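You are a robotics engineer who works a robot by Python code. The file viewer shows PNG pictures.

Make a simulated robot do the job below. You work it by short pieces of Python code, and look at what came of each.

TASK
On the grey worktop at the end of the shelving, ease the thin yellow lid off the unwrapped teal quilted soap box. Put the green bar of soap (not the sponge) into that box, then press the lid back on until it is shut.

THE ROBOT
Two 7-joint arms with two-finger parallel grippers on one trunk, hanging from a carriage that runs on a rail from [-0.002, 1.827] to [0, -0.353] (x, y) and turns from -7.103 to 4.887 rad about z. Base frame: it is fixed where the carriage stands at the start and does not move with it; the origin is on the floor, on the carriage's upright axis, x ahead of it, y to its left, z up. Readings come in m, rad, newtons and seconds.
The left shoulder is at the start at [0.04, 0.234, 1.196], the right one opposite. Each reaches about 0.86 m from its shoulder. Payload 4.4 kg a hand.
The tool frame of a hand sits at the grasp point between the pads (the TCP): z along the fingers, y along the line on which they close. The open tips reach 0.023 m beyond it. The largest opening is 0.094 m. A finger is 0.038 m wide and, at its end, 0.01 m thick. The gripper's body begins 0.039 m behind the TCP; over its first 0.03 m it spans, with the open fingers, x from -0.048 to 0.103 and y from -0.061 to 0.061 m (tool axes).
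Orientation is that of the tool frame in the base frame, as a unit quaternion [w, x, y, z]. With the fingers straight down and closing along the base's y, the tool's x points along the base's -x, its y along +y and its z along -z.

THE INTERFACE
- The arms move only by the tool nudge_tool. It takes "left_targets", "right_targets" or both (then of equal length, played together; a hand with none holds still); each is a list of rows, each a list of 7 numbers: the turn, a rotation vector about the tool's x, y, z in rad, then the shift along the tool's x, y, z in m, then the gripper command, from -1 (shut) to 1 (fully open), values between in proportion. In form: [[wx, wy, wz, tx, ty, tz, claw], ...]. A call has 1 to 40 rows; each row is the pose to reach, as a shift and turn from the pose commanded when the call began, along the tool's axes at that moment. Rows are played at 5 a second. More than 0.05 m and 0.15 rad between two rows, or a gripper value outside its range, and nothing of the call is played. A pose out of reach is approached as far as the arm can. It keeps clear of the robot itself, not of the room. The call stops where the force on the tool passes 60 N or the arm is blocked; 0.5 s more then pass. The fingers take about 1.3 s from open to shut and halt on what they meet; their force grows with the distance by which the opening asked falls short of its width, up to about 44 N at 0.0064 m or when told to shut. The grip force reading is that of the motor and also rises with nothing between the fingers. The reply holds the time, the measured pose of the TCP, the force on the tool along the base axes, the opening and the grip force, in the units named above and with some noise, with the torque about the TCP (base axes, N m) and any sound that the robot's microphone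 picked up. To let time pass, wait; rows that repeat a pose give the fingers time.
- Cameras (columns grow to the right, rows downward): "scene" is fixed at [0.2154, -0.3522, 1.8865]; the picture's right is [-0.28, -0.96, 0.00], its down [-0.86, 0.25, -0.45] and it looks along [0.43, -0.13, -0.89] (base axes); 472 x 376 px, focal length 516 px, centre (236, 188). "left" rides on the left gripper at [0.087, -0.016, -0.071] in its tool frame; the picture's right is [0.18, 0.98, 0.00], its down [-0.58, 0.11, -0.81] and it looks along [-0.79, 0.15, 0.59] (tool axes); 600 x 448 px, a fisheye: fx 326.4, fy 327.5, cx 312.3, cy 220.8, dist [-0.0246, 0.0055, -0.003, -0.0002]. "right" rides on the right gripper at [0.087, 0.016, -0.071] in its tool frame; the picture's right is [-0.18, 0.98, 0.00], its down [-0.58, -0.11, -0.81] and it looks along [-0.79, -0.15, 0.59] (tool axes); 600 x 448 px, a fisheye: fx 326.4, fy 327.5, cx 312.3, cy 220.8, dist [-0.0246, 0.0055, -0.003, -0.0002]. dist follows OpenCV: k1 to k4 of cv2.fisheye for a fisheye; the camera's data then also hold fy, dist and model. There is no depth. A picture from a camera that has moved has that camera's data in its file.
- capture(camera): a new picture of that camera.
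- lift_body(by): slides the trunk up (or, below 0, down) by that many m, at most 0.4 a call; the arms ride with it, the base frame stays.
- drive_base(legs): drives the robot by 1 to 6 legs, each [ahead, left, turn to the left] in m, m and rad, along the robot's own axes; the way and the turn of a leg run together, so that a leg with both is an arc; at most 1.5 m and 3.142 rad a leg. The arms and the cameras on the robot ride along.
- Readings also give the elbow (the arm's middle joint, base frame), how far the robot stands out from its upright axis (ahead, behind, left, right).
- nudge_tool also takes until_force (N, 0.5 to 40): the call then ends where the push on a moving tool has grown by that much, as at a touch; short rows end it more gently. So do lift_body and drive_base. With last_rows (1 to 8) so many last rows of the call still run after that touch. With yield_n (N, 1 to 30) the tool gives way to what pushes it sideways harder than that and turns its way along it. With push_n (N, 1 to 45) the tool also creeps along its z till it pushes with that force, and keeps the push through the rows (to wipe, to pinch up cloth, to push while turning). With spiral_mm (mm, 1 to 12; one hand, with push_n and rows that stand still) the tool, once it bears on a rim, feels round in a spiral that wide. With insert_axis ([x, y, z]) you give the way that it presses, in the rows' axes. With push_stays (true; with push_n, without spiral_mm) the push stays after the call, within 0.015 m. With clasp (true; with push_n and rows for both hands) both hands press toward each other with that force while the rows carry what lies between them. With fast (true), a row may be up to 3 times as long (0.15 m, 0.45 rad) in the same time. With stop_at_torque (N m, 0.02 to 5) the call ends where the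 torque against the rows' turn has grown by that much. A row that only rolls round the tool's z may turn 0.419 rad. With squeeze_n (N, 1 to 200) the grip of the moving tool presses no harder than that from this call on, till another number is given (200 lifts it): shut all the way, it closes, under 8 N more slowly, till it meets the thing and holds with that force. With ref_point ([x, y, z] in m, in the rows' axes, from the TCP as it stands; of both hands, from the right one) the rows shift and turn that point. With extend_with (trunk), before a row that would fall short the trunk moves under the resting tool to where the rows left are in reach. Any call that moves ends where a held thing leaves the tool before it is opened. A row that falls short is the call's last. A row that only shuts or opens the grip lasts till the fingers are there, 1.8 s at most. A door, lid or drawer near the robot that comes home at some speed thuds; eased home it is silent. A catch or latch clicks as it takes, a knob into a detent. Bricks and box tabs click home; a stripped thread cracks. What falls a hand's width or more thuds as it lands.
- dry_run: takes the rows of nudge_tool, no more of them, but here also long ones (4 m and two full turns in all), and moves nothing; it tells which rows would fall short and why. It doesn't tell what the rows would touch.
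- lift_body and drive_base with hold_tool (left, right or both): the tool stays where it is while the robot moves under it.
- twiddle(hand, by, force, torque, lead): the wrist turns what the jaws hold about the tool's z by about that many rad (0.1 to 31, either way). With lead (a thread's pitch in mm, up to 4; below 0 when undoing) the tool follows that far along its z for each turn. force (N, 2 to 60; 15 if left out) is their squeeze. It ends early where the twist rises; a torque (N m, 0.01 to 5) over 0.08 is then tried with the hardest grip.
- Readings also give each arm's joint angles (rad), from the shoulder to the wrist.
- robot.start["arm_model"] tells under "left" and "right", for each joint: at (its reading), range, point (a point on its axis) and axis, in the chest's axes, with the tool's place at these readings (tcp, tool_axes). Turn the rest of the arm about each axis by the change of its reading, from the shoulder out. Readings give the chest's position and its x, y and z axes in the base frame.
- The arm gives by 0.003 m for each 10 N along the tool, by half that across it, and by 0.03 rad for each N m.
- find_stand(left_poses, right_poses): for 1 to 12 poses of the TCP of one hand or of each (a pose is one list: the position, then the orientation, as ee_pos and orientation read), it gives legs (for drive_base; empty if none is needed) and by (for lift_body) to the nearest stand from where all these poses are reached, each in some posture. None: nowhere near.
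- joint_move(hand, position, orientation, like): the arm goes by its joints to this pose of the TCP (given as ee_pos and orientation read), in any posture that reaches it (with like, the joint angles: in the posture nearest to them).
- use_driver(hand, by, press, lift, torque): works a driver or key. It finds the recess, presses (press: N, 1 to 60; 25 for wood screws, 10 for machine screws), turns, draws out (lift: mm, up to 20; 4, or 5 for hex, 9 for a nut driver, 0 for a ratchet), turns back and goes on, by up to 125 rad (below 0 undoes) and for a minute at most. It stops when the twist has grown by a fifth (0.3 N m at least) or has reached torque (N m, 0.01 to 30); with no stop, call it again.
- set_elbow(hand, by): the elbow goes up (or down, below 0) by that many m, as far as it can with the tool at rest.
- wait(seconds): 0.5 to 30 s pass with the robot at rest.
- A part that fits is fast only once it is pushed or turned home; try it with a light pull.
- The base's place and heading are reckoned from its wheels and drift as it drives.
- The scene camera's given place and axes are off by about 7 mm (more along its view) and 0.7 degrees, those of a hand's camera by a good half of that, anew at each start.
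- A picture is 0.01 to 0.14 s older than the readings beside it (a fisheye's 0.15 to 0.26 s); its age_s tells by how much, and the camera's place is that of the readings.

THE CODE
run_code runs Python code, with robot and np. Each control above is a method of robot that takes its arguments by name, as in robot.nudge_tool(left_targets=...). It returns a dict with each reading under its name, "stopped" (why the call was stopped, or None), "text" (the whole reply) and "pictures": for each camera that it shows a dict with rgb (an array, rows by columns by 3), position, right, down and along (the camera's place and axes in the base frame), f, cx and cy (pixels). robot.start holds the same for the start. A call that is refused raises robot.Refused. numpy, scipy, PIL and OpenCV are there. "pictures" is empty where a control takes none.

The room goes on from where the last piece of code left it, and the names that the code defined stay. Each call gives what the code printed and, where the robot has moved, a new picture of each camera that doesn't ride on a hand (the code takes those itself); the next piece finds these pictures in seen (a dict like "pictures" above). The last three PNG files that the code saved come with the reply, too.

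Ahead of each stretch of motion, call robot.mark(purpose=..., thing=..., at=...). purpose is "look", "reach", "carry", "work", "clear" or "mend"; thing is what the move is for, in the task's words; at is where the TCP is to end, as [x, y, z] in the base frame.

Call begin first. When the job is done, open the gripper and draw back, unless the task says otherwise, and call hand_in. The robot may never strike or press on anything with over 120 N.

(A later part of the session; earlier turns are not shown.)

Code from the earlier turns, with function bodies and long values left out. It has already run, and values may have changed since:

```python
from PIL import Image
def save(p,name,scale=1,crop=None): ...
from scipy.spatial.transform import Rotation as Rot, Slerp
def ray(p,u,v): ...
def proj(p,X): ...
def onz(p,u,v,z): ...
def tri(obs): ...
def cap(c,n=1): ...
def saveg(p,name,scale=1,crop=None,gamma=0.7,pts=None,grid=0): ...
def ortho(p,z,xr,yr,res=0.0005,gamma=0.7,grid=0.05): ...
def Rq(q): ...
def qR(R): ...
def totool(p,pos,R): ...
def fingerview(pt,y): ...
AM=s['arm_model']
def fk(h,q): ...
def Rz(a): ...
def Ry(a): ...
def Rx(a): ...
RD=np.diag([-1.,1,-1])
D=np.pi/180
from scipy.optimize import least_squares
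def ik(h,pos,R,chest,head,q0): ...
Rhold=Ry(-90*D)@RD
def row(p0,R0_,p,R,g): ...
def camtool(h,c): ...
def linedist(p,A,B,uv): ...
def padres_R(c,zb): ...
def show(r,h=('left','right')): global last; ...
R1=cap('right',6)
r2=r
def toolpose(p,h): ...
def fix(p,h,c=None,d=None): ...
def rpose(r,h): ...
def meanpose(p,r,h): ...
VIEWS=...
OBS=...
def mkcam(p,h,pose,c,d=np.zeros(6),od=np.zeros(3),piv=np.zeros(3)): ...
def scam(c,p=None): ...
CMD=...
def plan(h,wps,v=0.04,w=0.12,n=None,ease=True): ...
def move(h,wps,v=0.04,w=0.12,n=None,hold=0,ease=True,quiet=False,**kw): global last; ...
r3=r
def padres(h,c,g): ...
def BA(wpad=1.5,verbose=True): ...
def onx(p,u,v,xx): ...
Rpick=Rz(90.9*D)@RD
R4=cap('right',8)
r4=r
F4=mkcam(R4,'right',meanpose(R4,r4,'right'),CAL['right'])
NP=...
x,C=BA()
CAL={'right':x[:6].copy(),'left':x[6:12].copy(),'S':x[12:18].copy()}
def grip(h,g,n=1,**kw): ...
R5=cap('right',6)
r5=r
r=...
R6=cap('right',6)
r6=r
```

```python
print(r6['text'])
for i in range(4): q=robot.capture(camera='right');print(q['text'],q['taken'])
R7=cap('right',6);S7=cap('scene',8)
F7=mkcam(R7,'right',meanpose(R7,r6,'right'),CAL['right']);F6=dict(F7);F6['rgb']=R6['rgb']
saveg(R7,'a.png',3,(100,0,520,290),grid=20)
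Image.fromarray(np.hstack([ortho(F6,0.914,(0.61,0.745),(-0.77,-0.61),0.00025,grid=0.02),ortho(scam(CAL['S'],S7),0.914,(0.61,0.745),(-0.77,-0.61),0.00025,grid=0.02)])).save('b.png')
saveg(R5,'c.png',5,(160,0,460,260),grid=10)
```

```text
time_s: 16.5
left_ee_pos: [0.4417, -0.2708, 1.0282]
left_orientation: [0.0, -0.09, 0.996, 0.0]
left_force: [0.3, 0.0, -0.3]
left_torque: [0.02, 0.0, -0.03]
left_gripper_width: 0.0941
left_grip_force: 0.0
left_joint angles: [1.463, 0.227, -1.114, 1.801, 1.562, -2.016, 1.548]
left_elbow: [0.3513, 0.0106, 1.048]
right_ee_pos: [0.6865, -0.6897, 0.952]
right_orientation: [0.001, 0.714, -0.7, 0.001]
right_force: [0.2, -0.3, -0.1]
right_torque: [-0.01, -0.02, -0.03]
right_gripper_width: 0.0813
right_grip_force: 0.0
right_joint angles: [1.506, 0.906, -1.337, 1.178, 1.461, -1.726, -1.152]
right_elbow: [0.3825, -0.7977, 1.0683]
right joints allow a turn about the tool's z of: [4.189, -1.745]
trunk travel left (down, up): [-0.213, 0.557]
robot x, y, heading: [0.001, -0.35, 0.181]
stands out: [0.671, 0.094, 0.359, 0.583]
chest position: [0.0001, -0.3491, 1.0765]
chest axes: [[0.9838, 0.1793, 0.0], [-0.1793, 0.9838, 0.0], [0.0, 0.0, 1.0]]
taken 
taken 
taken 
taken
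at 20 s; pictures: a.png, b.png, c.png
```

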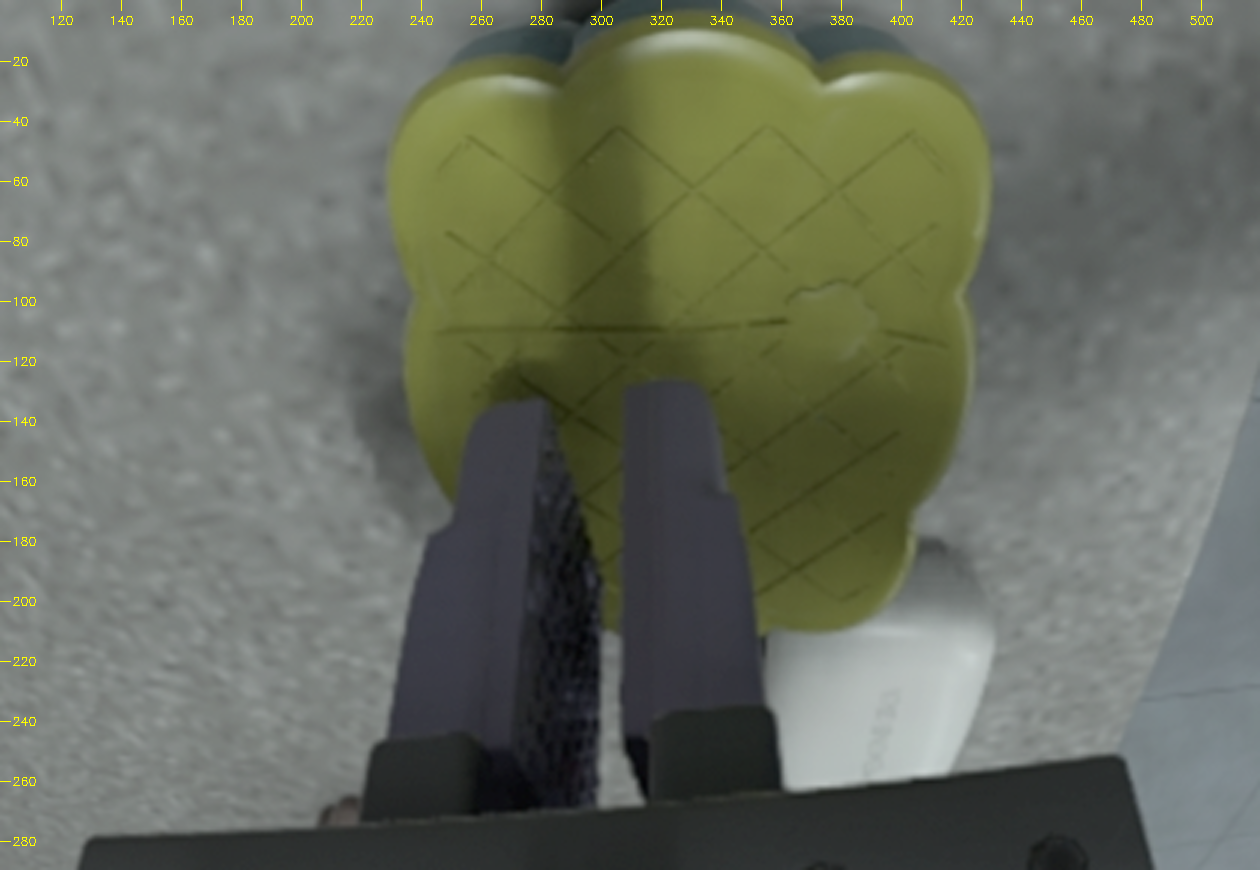

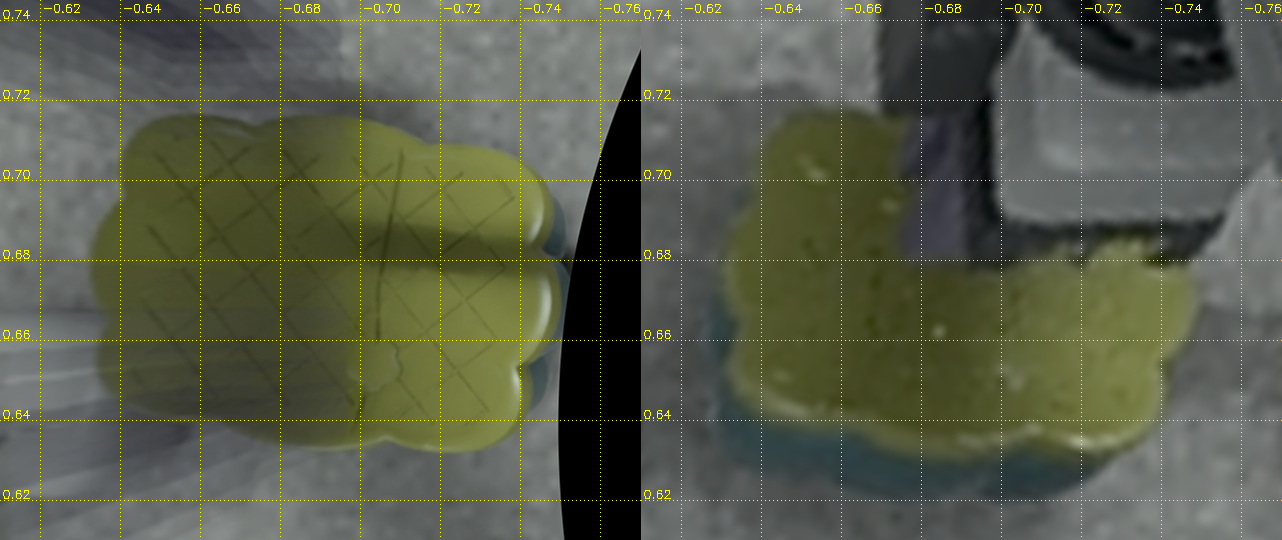

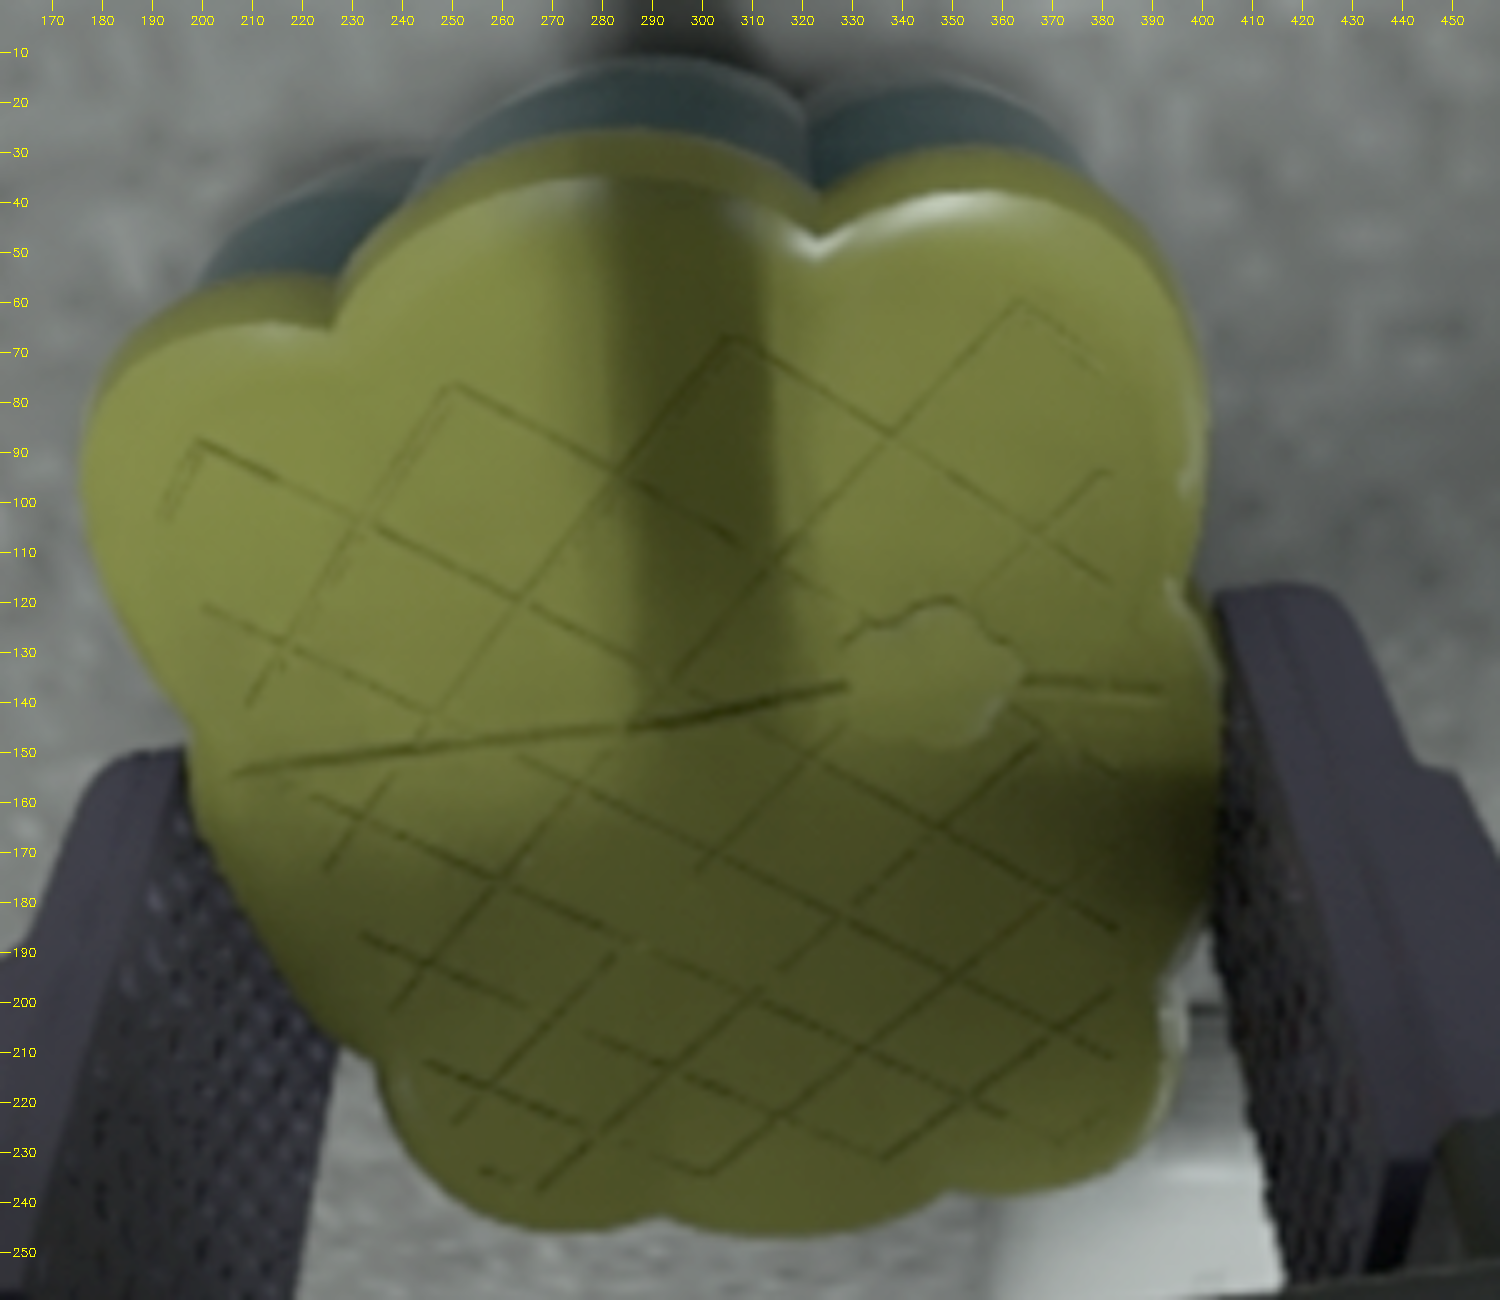

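```python
robot.mark(purpose='mend',thing='thin yellow lid (feel its height after the slip)',at=[0.685,-0.690,0.936])
r=move('right',[([0.685,-0.690,0.931],Rpick,-1)],v=0.001,ease=False,until_force=2.0)
r=robot.wait(seconds=0.5);show(r,('right',))
R8=cap('right',4);r8=r
print(meanpose(R8,r8,'right'))
def fkpose(r,h):
    p,R,_=fk(h,r[h+'_joint angles']);A=np.array(r['chest axes']).T
    return A@p+np.array(r['chest position']),A@R
for rr in(r2,r3,r4,r5,r6,r8): print(fkpose(rr,'right')[0],rr['right_ee_pos'])
saveg(R8,'a.png',3,(100,0,520,290),grid=20)
```

```text
stopped: stopped in row 1 (right hand): the held thing left the tool; the commanded pose is now the measured one
time_s: 20.1
right_ee_pos: [0.6866, -0.6897, 0.952]
right_orientation: [0.001, 0.714, -0.7, 0.001]
right_force: [-0.3, -0.6, -0.3]
right_torque: [-0.03, 0.04, 0.01]
right_gripper_width: 0.0
right_grip_force: 34.1
right_joint angles: [1.506, 0.906, -1.337, 1.178, 1.461, -1.726, -1.152]
right_elbow: [0.3825, -0.7977, 1.0683]
right joints allow a turn about the tool's z of: [4.189, -1.745]
trunk travel left (down, up): [-0.213, 0.557]
robot x, y, heading: [0.001, -0.35, 0.181]
stands out: [0.666, 0.094, 0.359, 0.583]
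chest position: [0.0001, -0.3491, 1.0765]
chest axes: [[0.9838, 0.1793, 0.0], [-0.1793, 0.9838, 0.0], [0.0, 0.0, 1.0]]
stopped in row 1 (right hand): the held thing left the tool; the commanded pose is now the measured one
stopped: None
time_s: 20.6
right_ee_pos: [0.6866, -0.6897, 0.952]
right_orientation: [0.001, 0.714, -0.7, 0.001]
right_force: [0.8, 0.2, -0.3]
right_mean force: [0.06, -0.14, 0.13]
right_torque: [0.02, 0.01, -0.03]
right_gripper_width: 0.0
right_grip_force: 34.2
right_joint angles: [1.506, 0.906, -1.337, 1.178, 1.461, -1.726, -1.152]
right_elbow: [0.3825, -0.7977, 1.0683]
trunk travel left (down, up): [-0.213, 0.557]
robot x, y, heading: [0.001, -0.35, 0.181]
stands out: [0.666, 0.094, 0.359, 0.583]
chest position: [0.0001, -0.3491, 1.0765]
chest axes: [[0.9838, 0.1793, 0.0], [-0.1793, 0.9838, 0.0], [0.0, 0.0, 1.0]]
(array([ 0.6866, -0.6893,  0.9524]), array([[ 0.0197, -0.9998, -0.0006],
       [-0.9998, -0.0197, -0.0026],
       [ 0.0026,  0.0006, -1.    ]]))
[ 0.6547 -0.7344  1.0098] [0.6564, -0.7329, 1.0104]
[ 0.6875 -0.691   0.9685] [0.6883, -0.6918, 0.9685]
[ 0.6868 -0.6896  0.9319] [0.6874, -0.6895, 0.9316]
[ 0.6868 -0.6903  0.9318] [0.6874, -0.6895, 0.9318]
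[ 0.6865 -0.6898  0.9516] [0.6865, -0.6897, 0.952]
[ 0.6865 -0.6898  0.9516] [0.6866, -0.6897, 0.952]
at 21 s; pictures: scene, a.png
```

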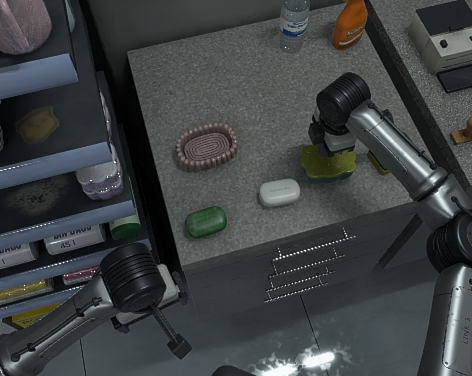

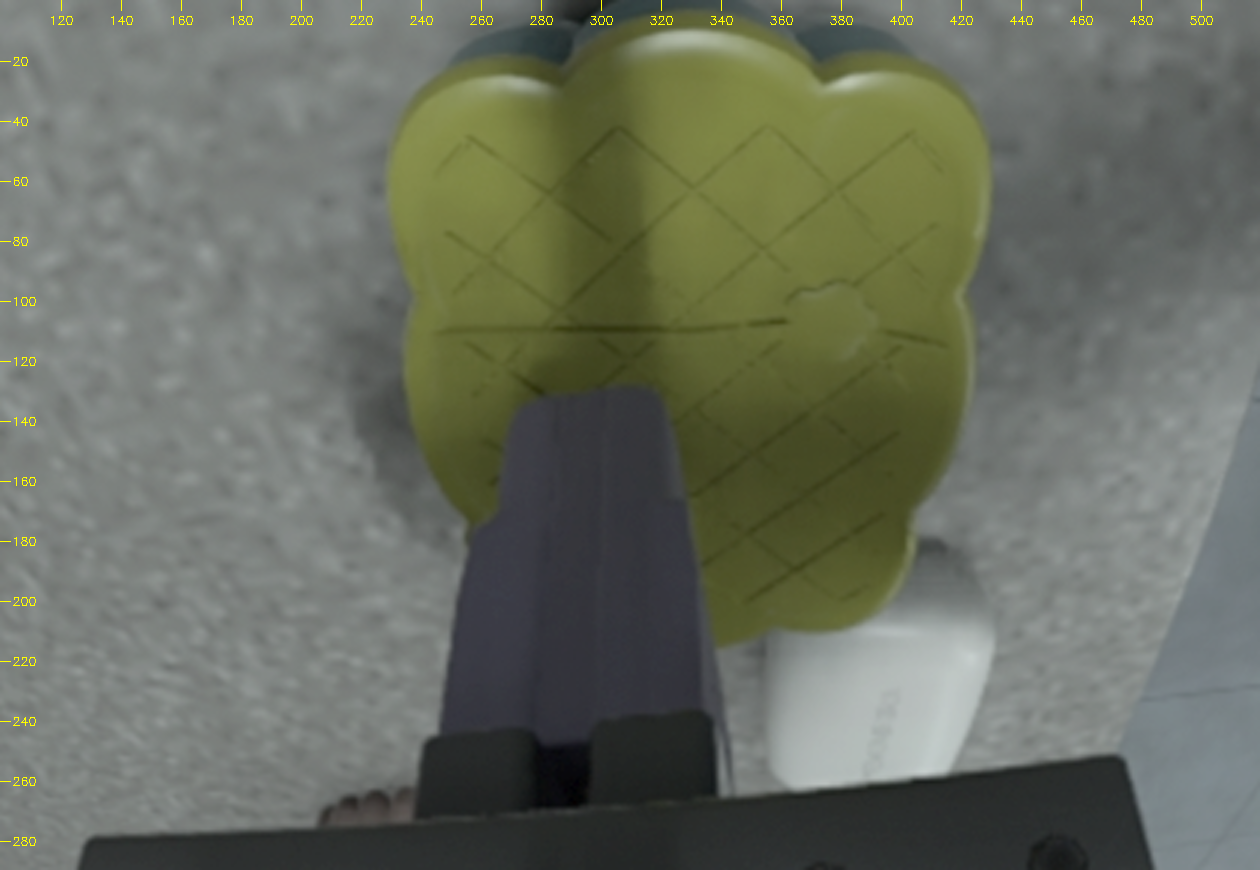

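```python
CMD['right']=[np.array([0.6866,-0.6897,0.952]),Rz(91.13*D)@RD,-1]
robot.mark(purpose='mend',thing='thin yellow lid (feel its height after the slip)',at=[0.6866,-0.690,0.936])
zs=list(np.linspace(0.003,0.009,3))+list(np.arange(0.0105,0.022,0.0007))
r=robot.nudge_tool(right_targets=[[0,0,0,0,0,float(z),-1] for z in zs],until_force=2.0);show(r,('right',))
R8=cap('right',4);r8=r
print(meanpose(R8,r8,'right'),fkpose(r8,'right')[0])
saveg(R8,'a.png',3,(100,0,520,290),grid=20)
```

```text
stopped: stopped in row 11 (right hand): the force on the tool changed by as much as was asked; the commanded pose now lies on the row's line, as far along as the tool got
time_s: 23.3
right_ee_pos: [0.6862, -0.6886, 0.9385]
right_orientation: [0.001, 0.714, -0.7, 0.001]
right_force: [0.2, 0.0, 0.9]
right_torque: [0.06, 0.02, 0.03]
right_gripper_width: 0.0
right_grip_force: 34.3
right_joint angles: [1.484, 0.908, -1.337, 1.182, 1.456, -1.703, -1.15]
right_elbow: [0.3827, -0.8011, 1.0604]
right joints allow a turn about the tool's z of: [4.189, -1.745]
trunk travel left (down, up): [-0.213, 0.557]
robot x, y, heading: [0.001, -0.35, 0.181]
stands out: [0.666, 0.094, 0.359, 0.583]
chest position: [0.0001, -0.3491, 1.0765]
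chest axes: [[0.9838, 0.1793, 0.0], [-0.1793, 0.9838, 0.0], [0.0, 0.0, 1.0]]
stopped in row 11 (right hand): the force on the tool changed by as much as was asked; the commanded pose now lies on the row's line, as far along as the tool got
(array([ 0.6864, -0.6889,  0.9396]), array([[ 0.0193, -0.9998,  0.0003],
       [-0.9998, -0.0193, -0.0025],
       [ 0.0025, -0.0003, -1.    ]])) [ 0.6868 -0.6895  0.9391]
at 23 s; pictures: scene, a.png
```

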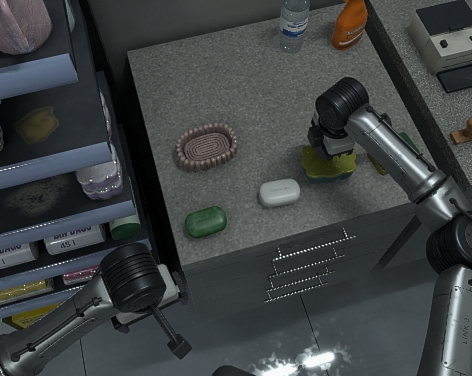

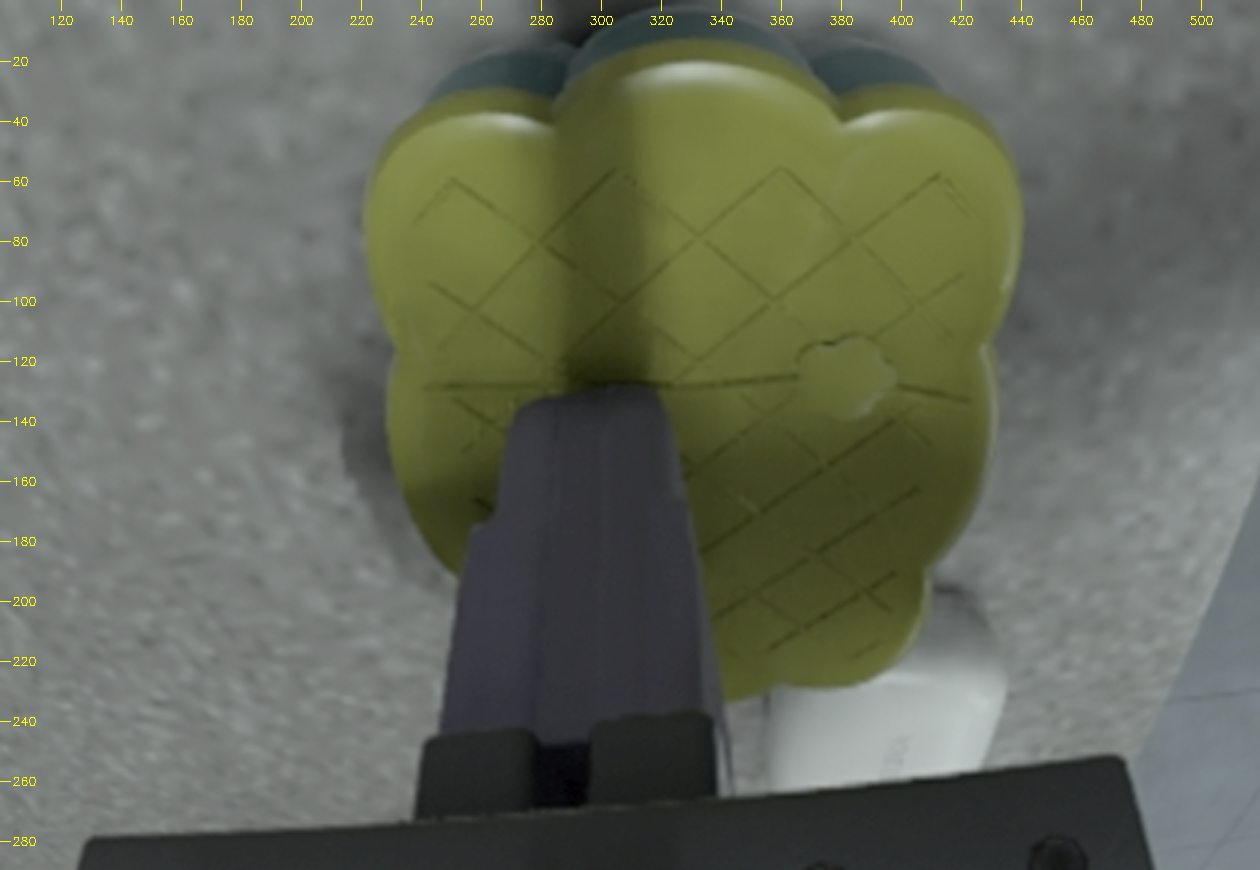

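```python
PT={n:tri([(C[k],*uv) for k,uv in OBS[n].items() if k in('R1','R2','R3','R4')])[0] for n in OBS if n[0] in 'nq' or n.startswith('scr')}
LID={n:Rz(-0.9*D)@(p-np.array([0.6872,-0.690,0.915])) for n,p in PT.items()}
def fitlid(F,obs,x0,full=False,model=None):
    M=np.array([(model or LID)[n] for n in obs]);uv=np.array(list(obs.values()))
    def f(x):
        R=Rz(x[3])@(Rot.from_rotvec([x[4],x[5],0]).as_matrix() if full else np.eye(3))
        return (proj(F,M@R.T+x[:3])-uv).ravel()
    o=least_squares(f,np.r_[x0,[0,0] if full else []],x_scale=0.01);print('pos',o.x[:3],'deg',o.x[3:]/D,'res',np.round(o.fun,1));return o.x
F8=mkcam(R8,'right',meanpose(R8,r8,'right'),CAL['right'])
xb=fitlid(F8,dict(n1=(428,114.5),n2=(408.5,190.5),n3=(380.7,40.3),n7=(284,40.3),n5=(231.3,116.3),n4=(359,228),scr1=(365.7,125),scr2=(398.7,128.3),scr3=(422.7,133.3),scr4=(241,129)),[0.675,-0.691,0.915,-0.1])
Image.fromarray(ortho(scam(CAL['S']),0.885,(0.48,0.86),(-0.96,-0.30),0.0005)).save('a.png')
ch=np.array([0,-0.349,1.0765]);W=[0.60,-0.672]
q=np.array(r8['right_joint angles'])
for nm,p,R,hd in[('W',W+[0.93],RD,10.4),('W',W+[0.93],RD,-8),('W',W+[0.93],RD,-25),('Wup',W+[0.98],RD,-25),('aside',[0.615,-0.835,1.0],Ry(-20*D)@RD,-25)]:
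    q,e,el=ik('right',p,R,ch,hd*D,q);print(nm,q,round(e,4),el)
q=np.array(AM['left']['at'])
for nm,p,R,hd in[('mid',[0.45,-0.6,0.95],Ry(-45*D)@RD,-25),('prehold',[0.49,W[1],0.892],Rhold,-25),('hold',[0.557,W[1],0.892],Rhold,-25),('back',[0.49,W[1],0.892],Rhold,-25),('mid',[0.53,-0.52,0.95],Rz(-45*D)@Ry(-45*D)@RD,-25),('soap',[0.62,-0.40,0.90],Rz(-87*D)@RD,-25),('drop',W+[0.93],Ry(-10*D)@RD,-25),('drop0',W+[0.93],RD,-25)]:
    q,e,el=ik('left',p,R,ch,hd*D,q);print(nm,q,round(e,4),el)
```

```text
pos [ 0.6748 -0.6901  0.9152] deg [-6.3005] res [-1.3 -0.1  1.6 -0.8 -0.3 -0.5  2.  -0.1  1.   0.3  0.1 -0.3 -0.1  0.5
 -0.7  0.2  0.4  0.2 -2.8  0.6]
W [ 1.4117  1.105  -1.3074  1.6245  1.5056 -1.6952  0.6876] 0.0 [ 0.3304 -0.853   1.0536]
W [ 1.482   0.5852 -1.3643  1.2813  1.454  -1.6999  0.5412] 0.0 [ 0.307  -0.8119  1.0536]
W [ 1.5317  0.0699 -1.4033  0.7988  1.4273 -1.6613  0.2829] 0.0 [ 0.2797 -0.7329  1.067 ]
Wup [ 1.6034  0.0565 -1.3804  0.7699  1.4545 -1.7278  0.2709] 0.0 [ 0.2814 -0.7283  1.0946]
aside [ 1.6014  0.2796 -1.3203  0.7196  1.3967 -1.4138 -0.0097] 0.0 [ 0.2393 -0.8011  1.0955]
mid [ 1.5103  0.1013 -1.5415  1.785   0.8006 -1.9745  1.9526] 0.0 [ 0.4781 -0.3059  1.0547]
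prehold [ 1.513  -0.1939 -2.0599  1.367   0.2509 -1.9497  2.0902] 0.0 [ 0.4203 -0.3959  1.041 ]
hold [ 1.5157 -0.151  -2.0783  1.2298  0.2325 -1.7733  2.0697] 0.0 [ 0.4306 -0.3832  1.0412]
back [ 1.5129 -0.1938 -2.0597  1.367   0.2506 -1.9498  2.09  ] 0.0 [ 0.4203 -0.3958  1.0409]
mid [ 1.7635  0.5904 -1.8392  2.0308  0.8603 -1.0628  1.3551] 0.0 [ 0.5059 -0.1239  1.1312]
soap [ 1.6374  0.6749 -1.7136  1.5548  1.6247 -1.4707 -0.2087] 0.0 [ 0.5062 -0.0949  1.0928]
drop [ 1.6459 -0.1068 -1.7216  0.7142  1.5736 -1.4693  1.2601] 0.0 [ 0.4393 -0.3732  1.0995]
drop0 [ 1.6129 -0.1952 -1.6505  0.4497  1.668  -1.5698  1.0795] 0.0 [ 0.4189 -0.3996  1.0892]
at 23 s; pictures: a.png
```

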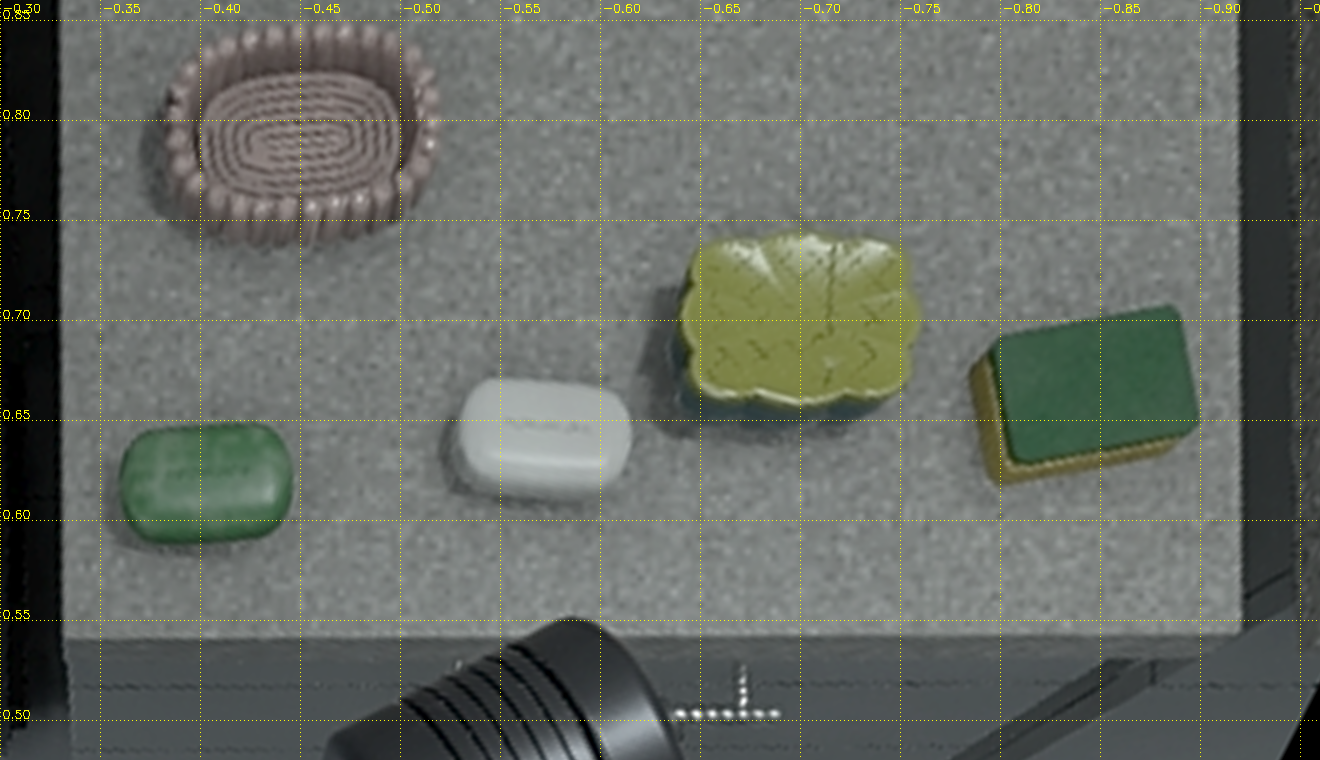

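```python
G=lambda w: 2*w/0.0942-1
CMD['right']=[np.array([0.6866,-0.6897,0.9388]),Rz(91.13*D)@RD,-1]
Rb=Rz(83.7*D)@RD
robot.mark(purpose='reach',thing='teal soap box',at=[0.6748,-0.6903,0.918])
p0,R0_,_=CMD['right']
ps=[([0.6866,-0.6897,0.942],91.13,-1),([0.686,-0.6897,0.947],90.8,1),([0.684,-0.6898,0.950],89.7,1),([0.682,-0.6899,0.952],88.3,1),([0.6795,-0.690,0.953],86.7,1),([0.677,-0.6902,0.953],85.2,1),([0.6755,-0.6903,0.952],84.2,1),([0.6748,-0.6903,0.950],83.7,1),([0.6748,-0.6903,0.947],83.7,1),([0.6748,-0.6903,0.944],83.7,1)]
rows=[[float(z) for z in row(p0,R0_,p,Rz(a*D)@RD,g)] for p,a,g in ps]
r=robot.nudge_tool(right_targets=rows,squeeze_n=200);show(r,('right',))
CMD['right']=[np.array(ps[-1][0]),Rb,1]
if r['stopped'] is None and r['right_gripper_width']>0.093 and np.linalg.norm(np.array(r['right_ee_pos'])-ps[-1][0])<0.0025:
    r=move('right',[([0.6748,-0.6903,0.918],Rb,1)],v=0.008,until_force=6)
R9=cap('right',4);r9=r
saveg(R9,'a.png',3,(100,0,520,290),grid=20)
```

```text
stopped: None
time_s: 25.5
right_ee_pos: [0.6754, -0.6902, 0.9435]
right_orientation: [0.0, -0.669, 0.743, -0.002]
right_force: [-0.4, 0.1, -0.3]
right_torque: [0.0, 0.01, 0.0]
right_gripper_width: 0.0937
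right_grip_force: 0.1
right_joint angles: [1.477, 0.941, -1.319, 1.246, 1.457, -1.719, -0.993]
right_elbow: [0.3737, -0.8091, 1.0635]
right joints allow a turn about the tool's z of: [4.014, -1.92]
trunk travel left (down, up): [-0.213, 0.557]
robot x, y, heading: [0.001, -0.35, 0.181]
stands out: [0.667, 0.094, 0.359, 0.592]
chest position: [-0.0, -0.3491, 1.0765]
chest axes: [[0.9838, 0.1793, -0.0001], [-0.1793, 0.9838, 0.0], [0.0001, 0.0, 1.0]]
stopped: None
time_s: 27.2
right_ee_pos: [0.6756, -0.6906, 0.9181]
right_orientation: [0.0, -0.669, 0.743, -0.002]
right_force: [0.3, 0.4, 0.1]
right_torque: [-0.01, 0.02, 0.06]
right_gripper_width: 0.0937
right_grip_force: 0.1
right_joint angles: [1.431, 0.944, -1.319, 1.255, 1.447, -1.676, -0.991]
right_elbow: [0.3714, -0.8095, 1.0507]
right joints allow a turn about the tool's z of: [4.014, -1.92]
trunk travel left (down, up): [-0.213, 0.557]
robot x, y, heading: [0.001, -0.35, 0.181]
stands out: [0.666, 0.094, 0.359, 0.592]
chest position: [0.0001, -0.3491, 1.0765]
chest axes: [[0.9838, 0.1793, 0.0], [-0.1793, 0.9838, 0.0], [0.0, 0.0, 1.0]]
at 27 s; pictures: scene, a.png
```

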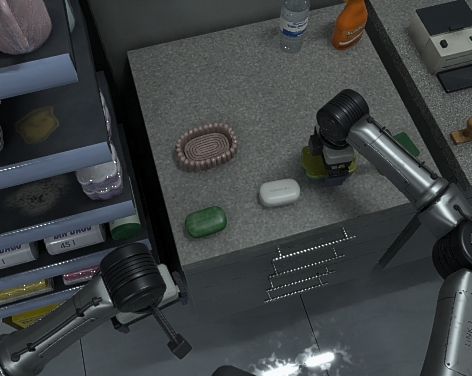

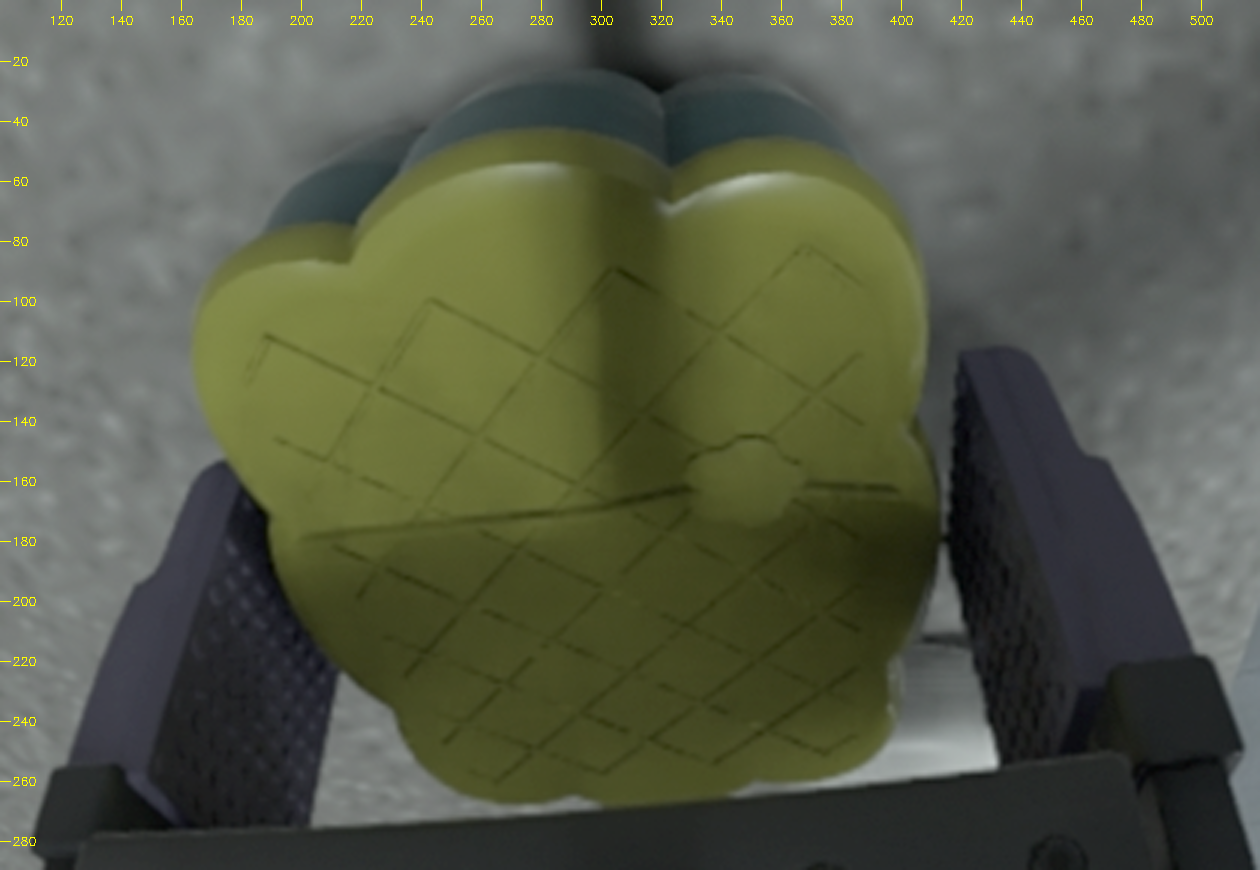

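```python
r=grip('right',G(0.079),1)
R10=cap('right',3);r10=r
if r['right_grip_force']>10:
    robot.mark(purpose='carry',thing='teal soap box',at=[0.60,-0.675,0.925])
    r=move('right',[([0.668,-0.692,0.931],Rb,G(0.079))],v=0.007)
R11=cap('right',3);r11=r
saveg(R10,'a.png',3,(100,0,520,290),grid=20);saveg(R11,'b.png',3,(100,0,520,290),grid=20)
```

```text
stopped: None
time_s: 28.6
right_ee_pos: [0.6755, -0.6906, 0.9181]
right_orientation: [0.0, -0.669, 0.743, -0.002]
right_force: [-0.1, 0.6, 0.1]
right_mean force: [-0.13, 0.11, -0.13]
right_torque: [0.01, 0.02, 0.01]
right_gripper_width: 0.0813
right_grip_force: 12.9
right_joint angles: [1.431, 0.946, -1.321, 1.255, 1.447, -1.676, -0.991]
right_elbow: [0.3714, -0.8095, 1.0507]
right joints allow a turn about the tool's z of: [4.014, -1.92]
trunk travel left (down, up): [-0.213, 0.557]
robot x, y, heading: [0.001, -0.35, 0.181]
stands out: [0.66, 0.094, 0.359, 0.593]
chest position: [0.0001, -0.3491, 1.0765]
chest axes: [[0.9838, 0.1793, 0.0], [-0.1793, 0.9838, 0.0], [0.0, 0.0, 1.0]]
stopped: None
time_s: 30.1
right_ee_pos: [0.6684, -0.6923, 0.9295]
right_orientation: [0.0, -0.669, 0.743, -0.002]
right_force: [-0.1, 0.2, 0.0]
right_torque: [-0.01, 0.0, 0.02]
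right_gripper_width: 0.0813
right_grip_force: 12.9
right_joint angles: [1.443, 0.962, -1.311, 1.286, 1.454, -1.7, -0.977]
right_elbow: [0.3675, -0.8176, 1.0533]
right joints allow a turn about the tool's z of: [4.014, -1.92]
trunk travel left (down, up): [-0.213, 0.557]
robot x, y, heading: [0.001, -0.35, 0.181]
stands out: [0.654, 0.094, 0.359, 0.597]
chest position: [-0.0, -0.3491, 1.0765]
chest axes: [[0.9838, 0.1793, -0.0001], [-0.1793, 0.9838, 0.0], [0.0001, 0.0, 1.0]]
at 30 s; pictures: scene, a.png, b.png
```

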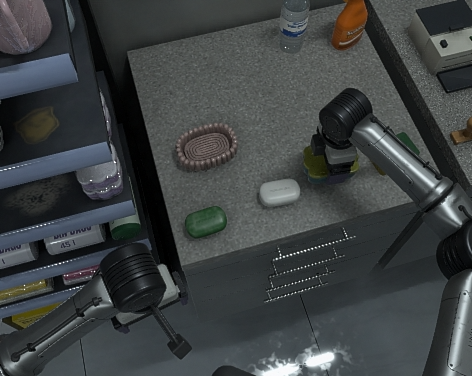

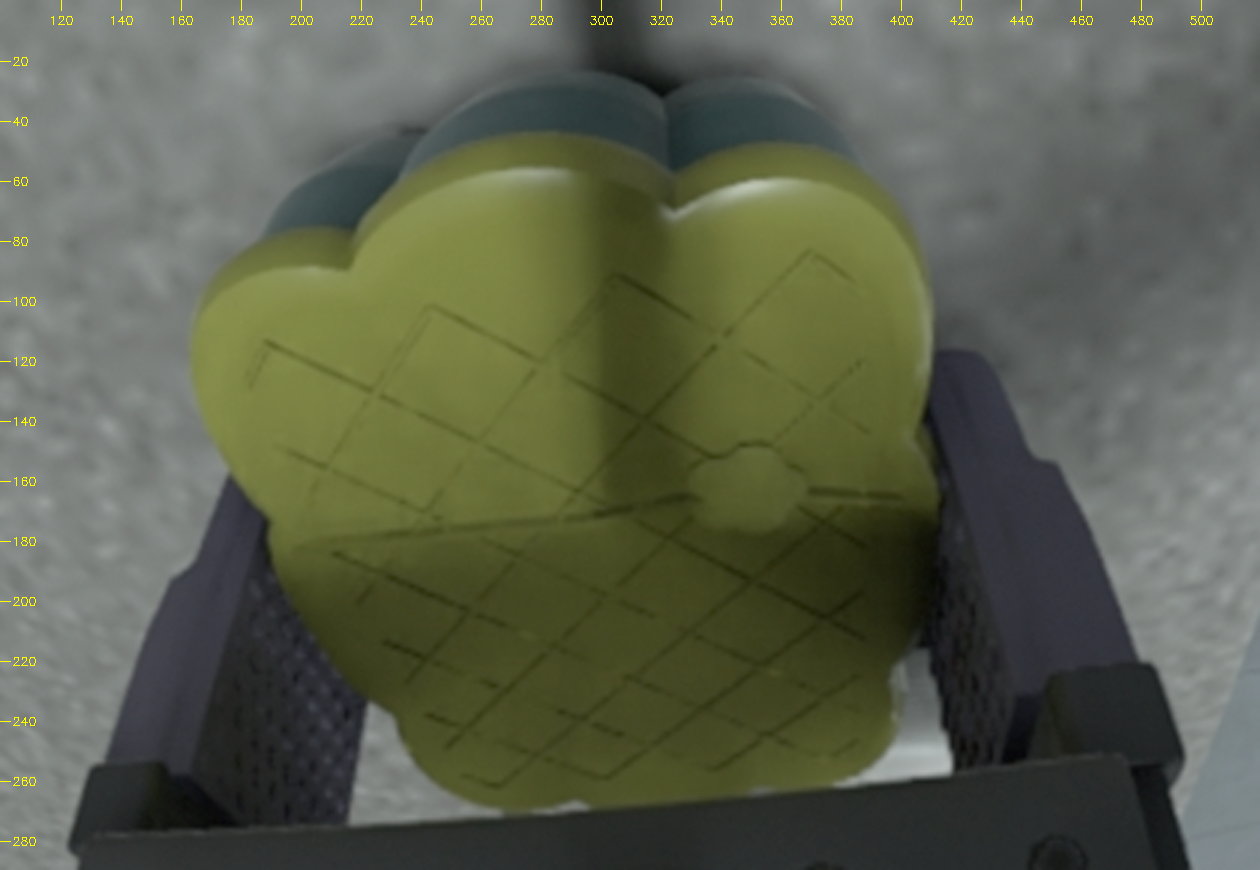

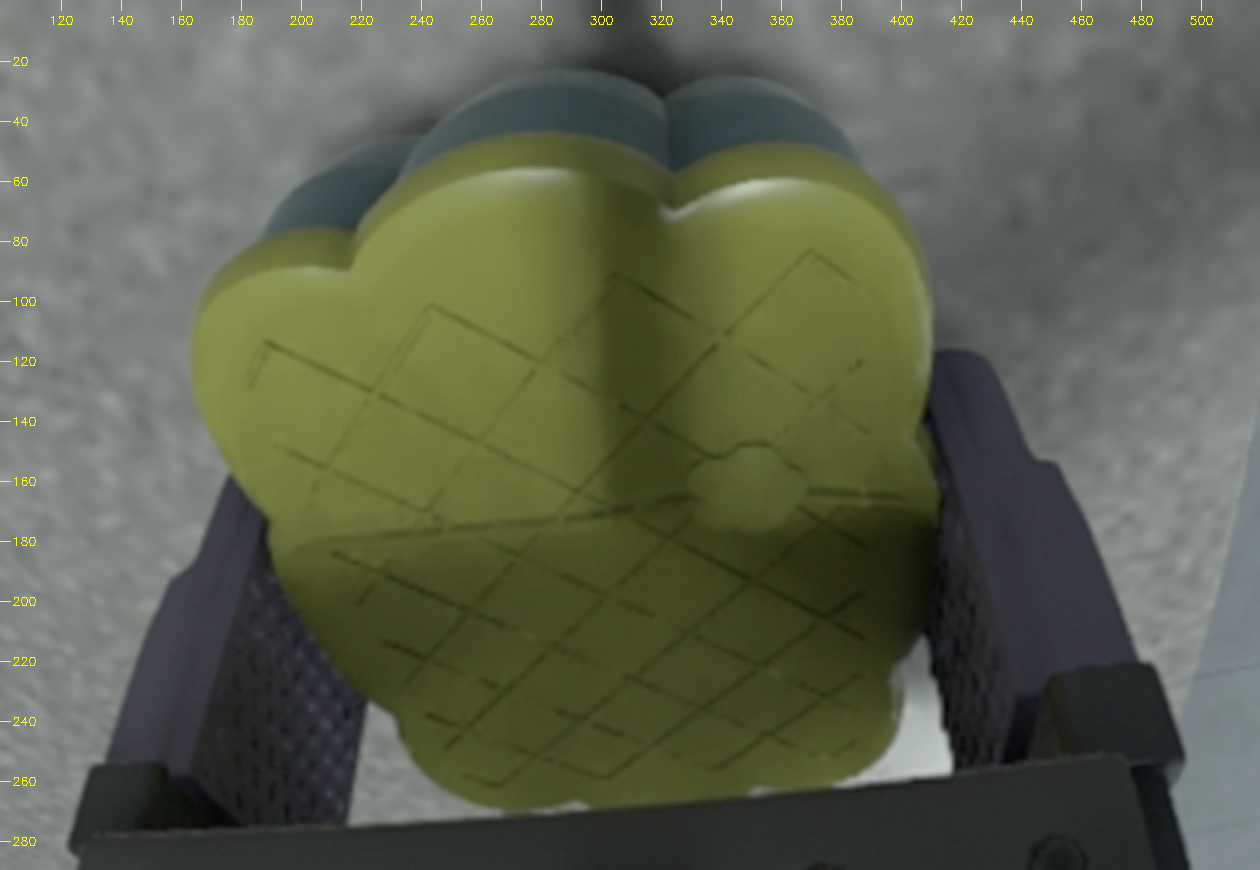

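```python
print(proj(camtool('right',CAL['right']),[[0.0181,0,0.023]]))
W=np.array([0.602,-0.676]);PHI=-8*D;RW=Rz(PHI)@RD;gB=G(0.079)
robot.mark(purpose='carry',thing='teal soap box',at=[0.602,-0.676,0.928])
r=move('right',[([0.632,-0.694,0.932],Rz(40*D)@RD,gB),([*W,0.929],RW,gB)],v=0.02,w=0.125)
if r['stopped'] is None and r['right_grip_force']>8:
    r=robot.drive_base(legs=[[0,0,-0.181-25*D]],hold_tool='right');show(r)
R12=cap('right',4);L12=cap('left',6);r12=r
saveg(R12,'a.png',2,grid=20);saveg(L12,'b.png',2,grid=20)
```

```text
[[294.3674 130.7599]]
stopped: None
time_s: 33.5
right_ee_pos: [0.6023, -0.6748, 0.928]
right_orientation: [-0.001, 0.07, 0.998, -0.002]
right_force: [-1.2, 0.7, -0.6]
right_torque: [-0.02, -0.01, 0.01]
right_gripper_width: 0.0813
right_grip_force: 13.3
right_joint angles: [1.391, 1.101, -1.281, 1.613, 1.494, -1.707, 0.813]
right_elbow: [0.3319, -0.8525, 1.05]
right joints allow a turn about the tool's z of: [2.094, -3.665]
trunk travel left (down, up): [-0.213, 0.557]
robot x, y, heading: [0.001, -0.35, 0.181]
stands out: [0.586, 0.094, 0.359, 0.628]
chest position: [0.001, -0.3487, 1.0755]
chest axes: [[0.9838, 0.1793, 0.0], [-0.1793, 0.9838, 0.0], [0.0, 0.0, 1.0]]
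stopped: None
time_s: 39.0
left_ee_pos: [0.4056, -0.5413, 1.0277]
left_orientation: [0.001, 0.218, 0.976, 0.0]
left_force: [0.1, -0.6, -0.2]
left_torque: [-0.01, 0.01, 0.03]
left_gripper_width: 0.0941
left_grip_force: 0.1
left_joint angles: [1.463, 0.227, -1.114, 1.801, 1.562, -2.016, 1.548]
left_elbow: [0.4959, -0.2586, 1.0505]
right_ee_pos: [0.6023, -0.6768, 0.9277]
right_orientation: [0.0, 0.074, 0.997, -0.001]
right_force: [0.2, -0.1, -0.1]
right_torque: [0.01, -0.02, -0.01]
right_gripper_width: 0.0813
right_grip_force: 13.0
right_joint angles: [1.511, 0.058, -1.351, 0.773, 1.37, -1.681, 0.403]
right_elbow: [0.2818, -0.733, 1.0591]
trunk travel left (down, up): [-0.213, 0.557]
robot x, y, heading: [-0.0019, -0.3502, -0.441]
stands out: [0.738, 0.094, 0.359, 0.304]
chest position: [0.0006, -0.3489, 1.0769]
chest axes: [[0.9048, -0.4259, 0.0], [0.4259, 0.9048, 0.0], [0.0, 0.0, 1.0]]
at 39 s; pictures: scene, a.png, b.png
```

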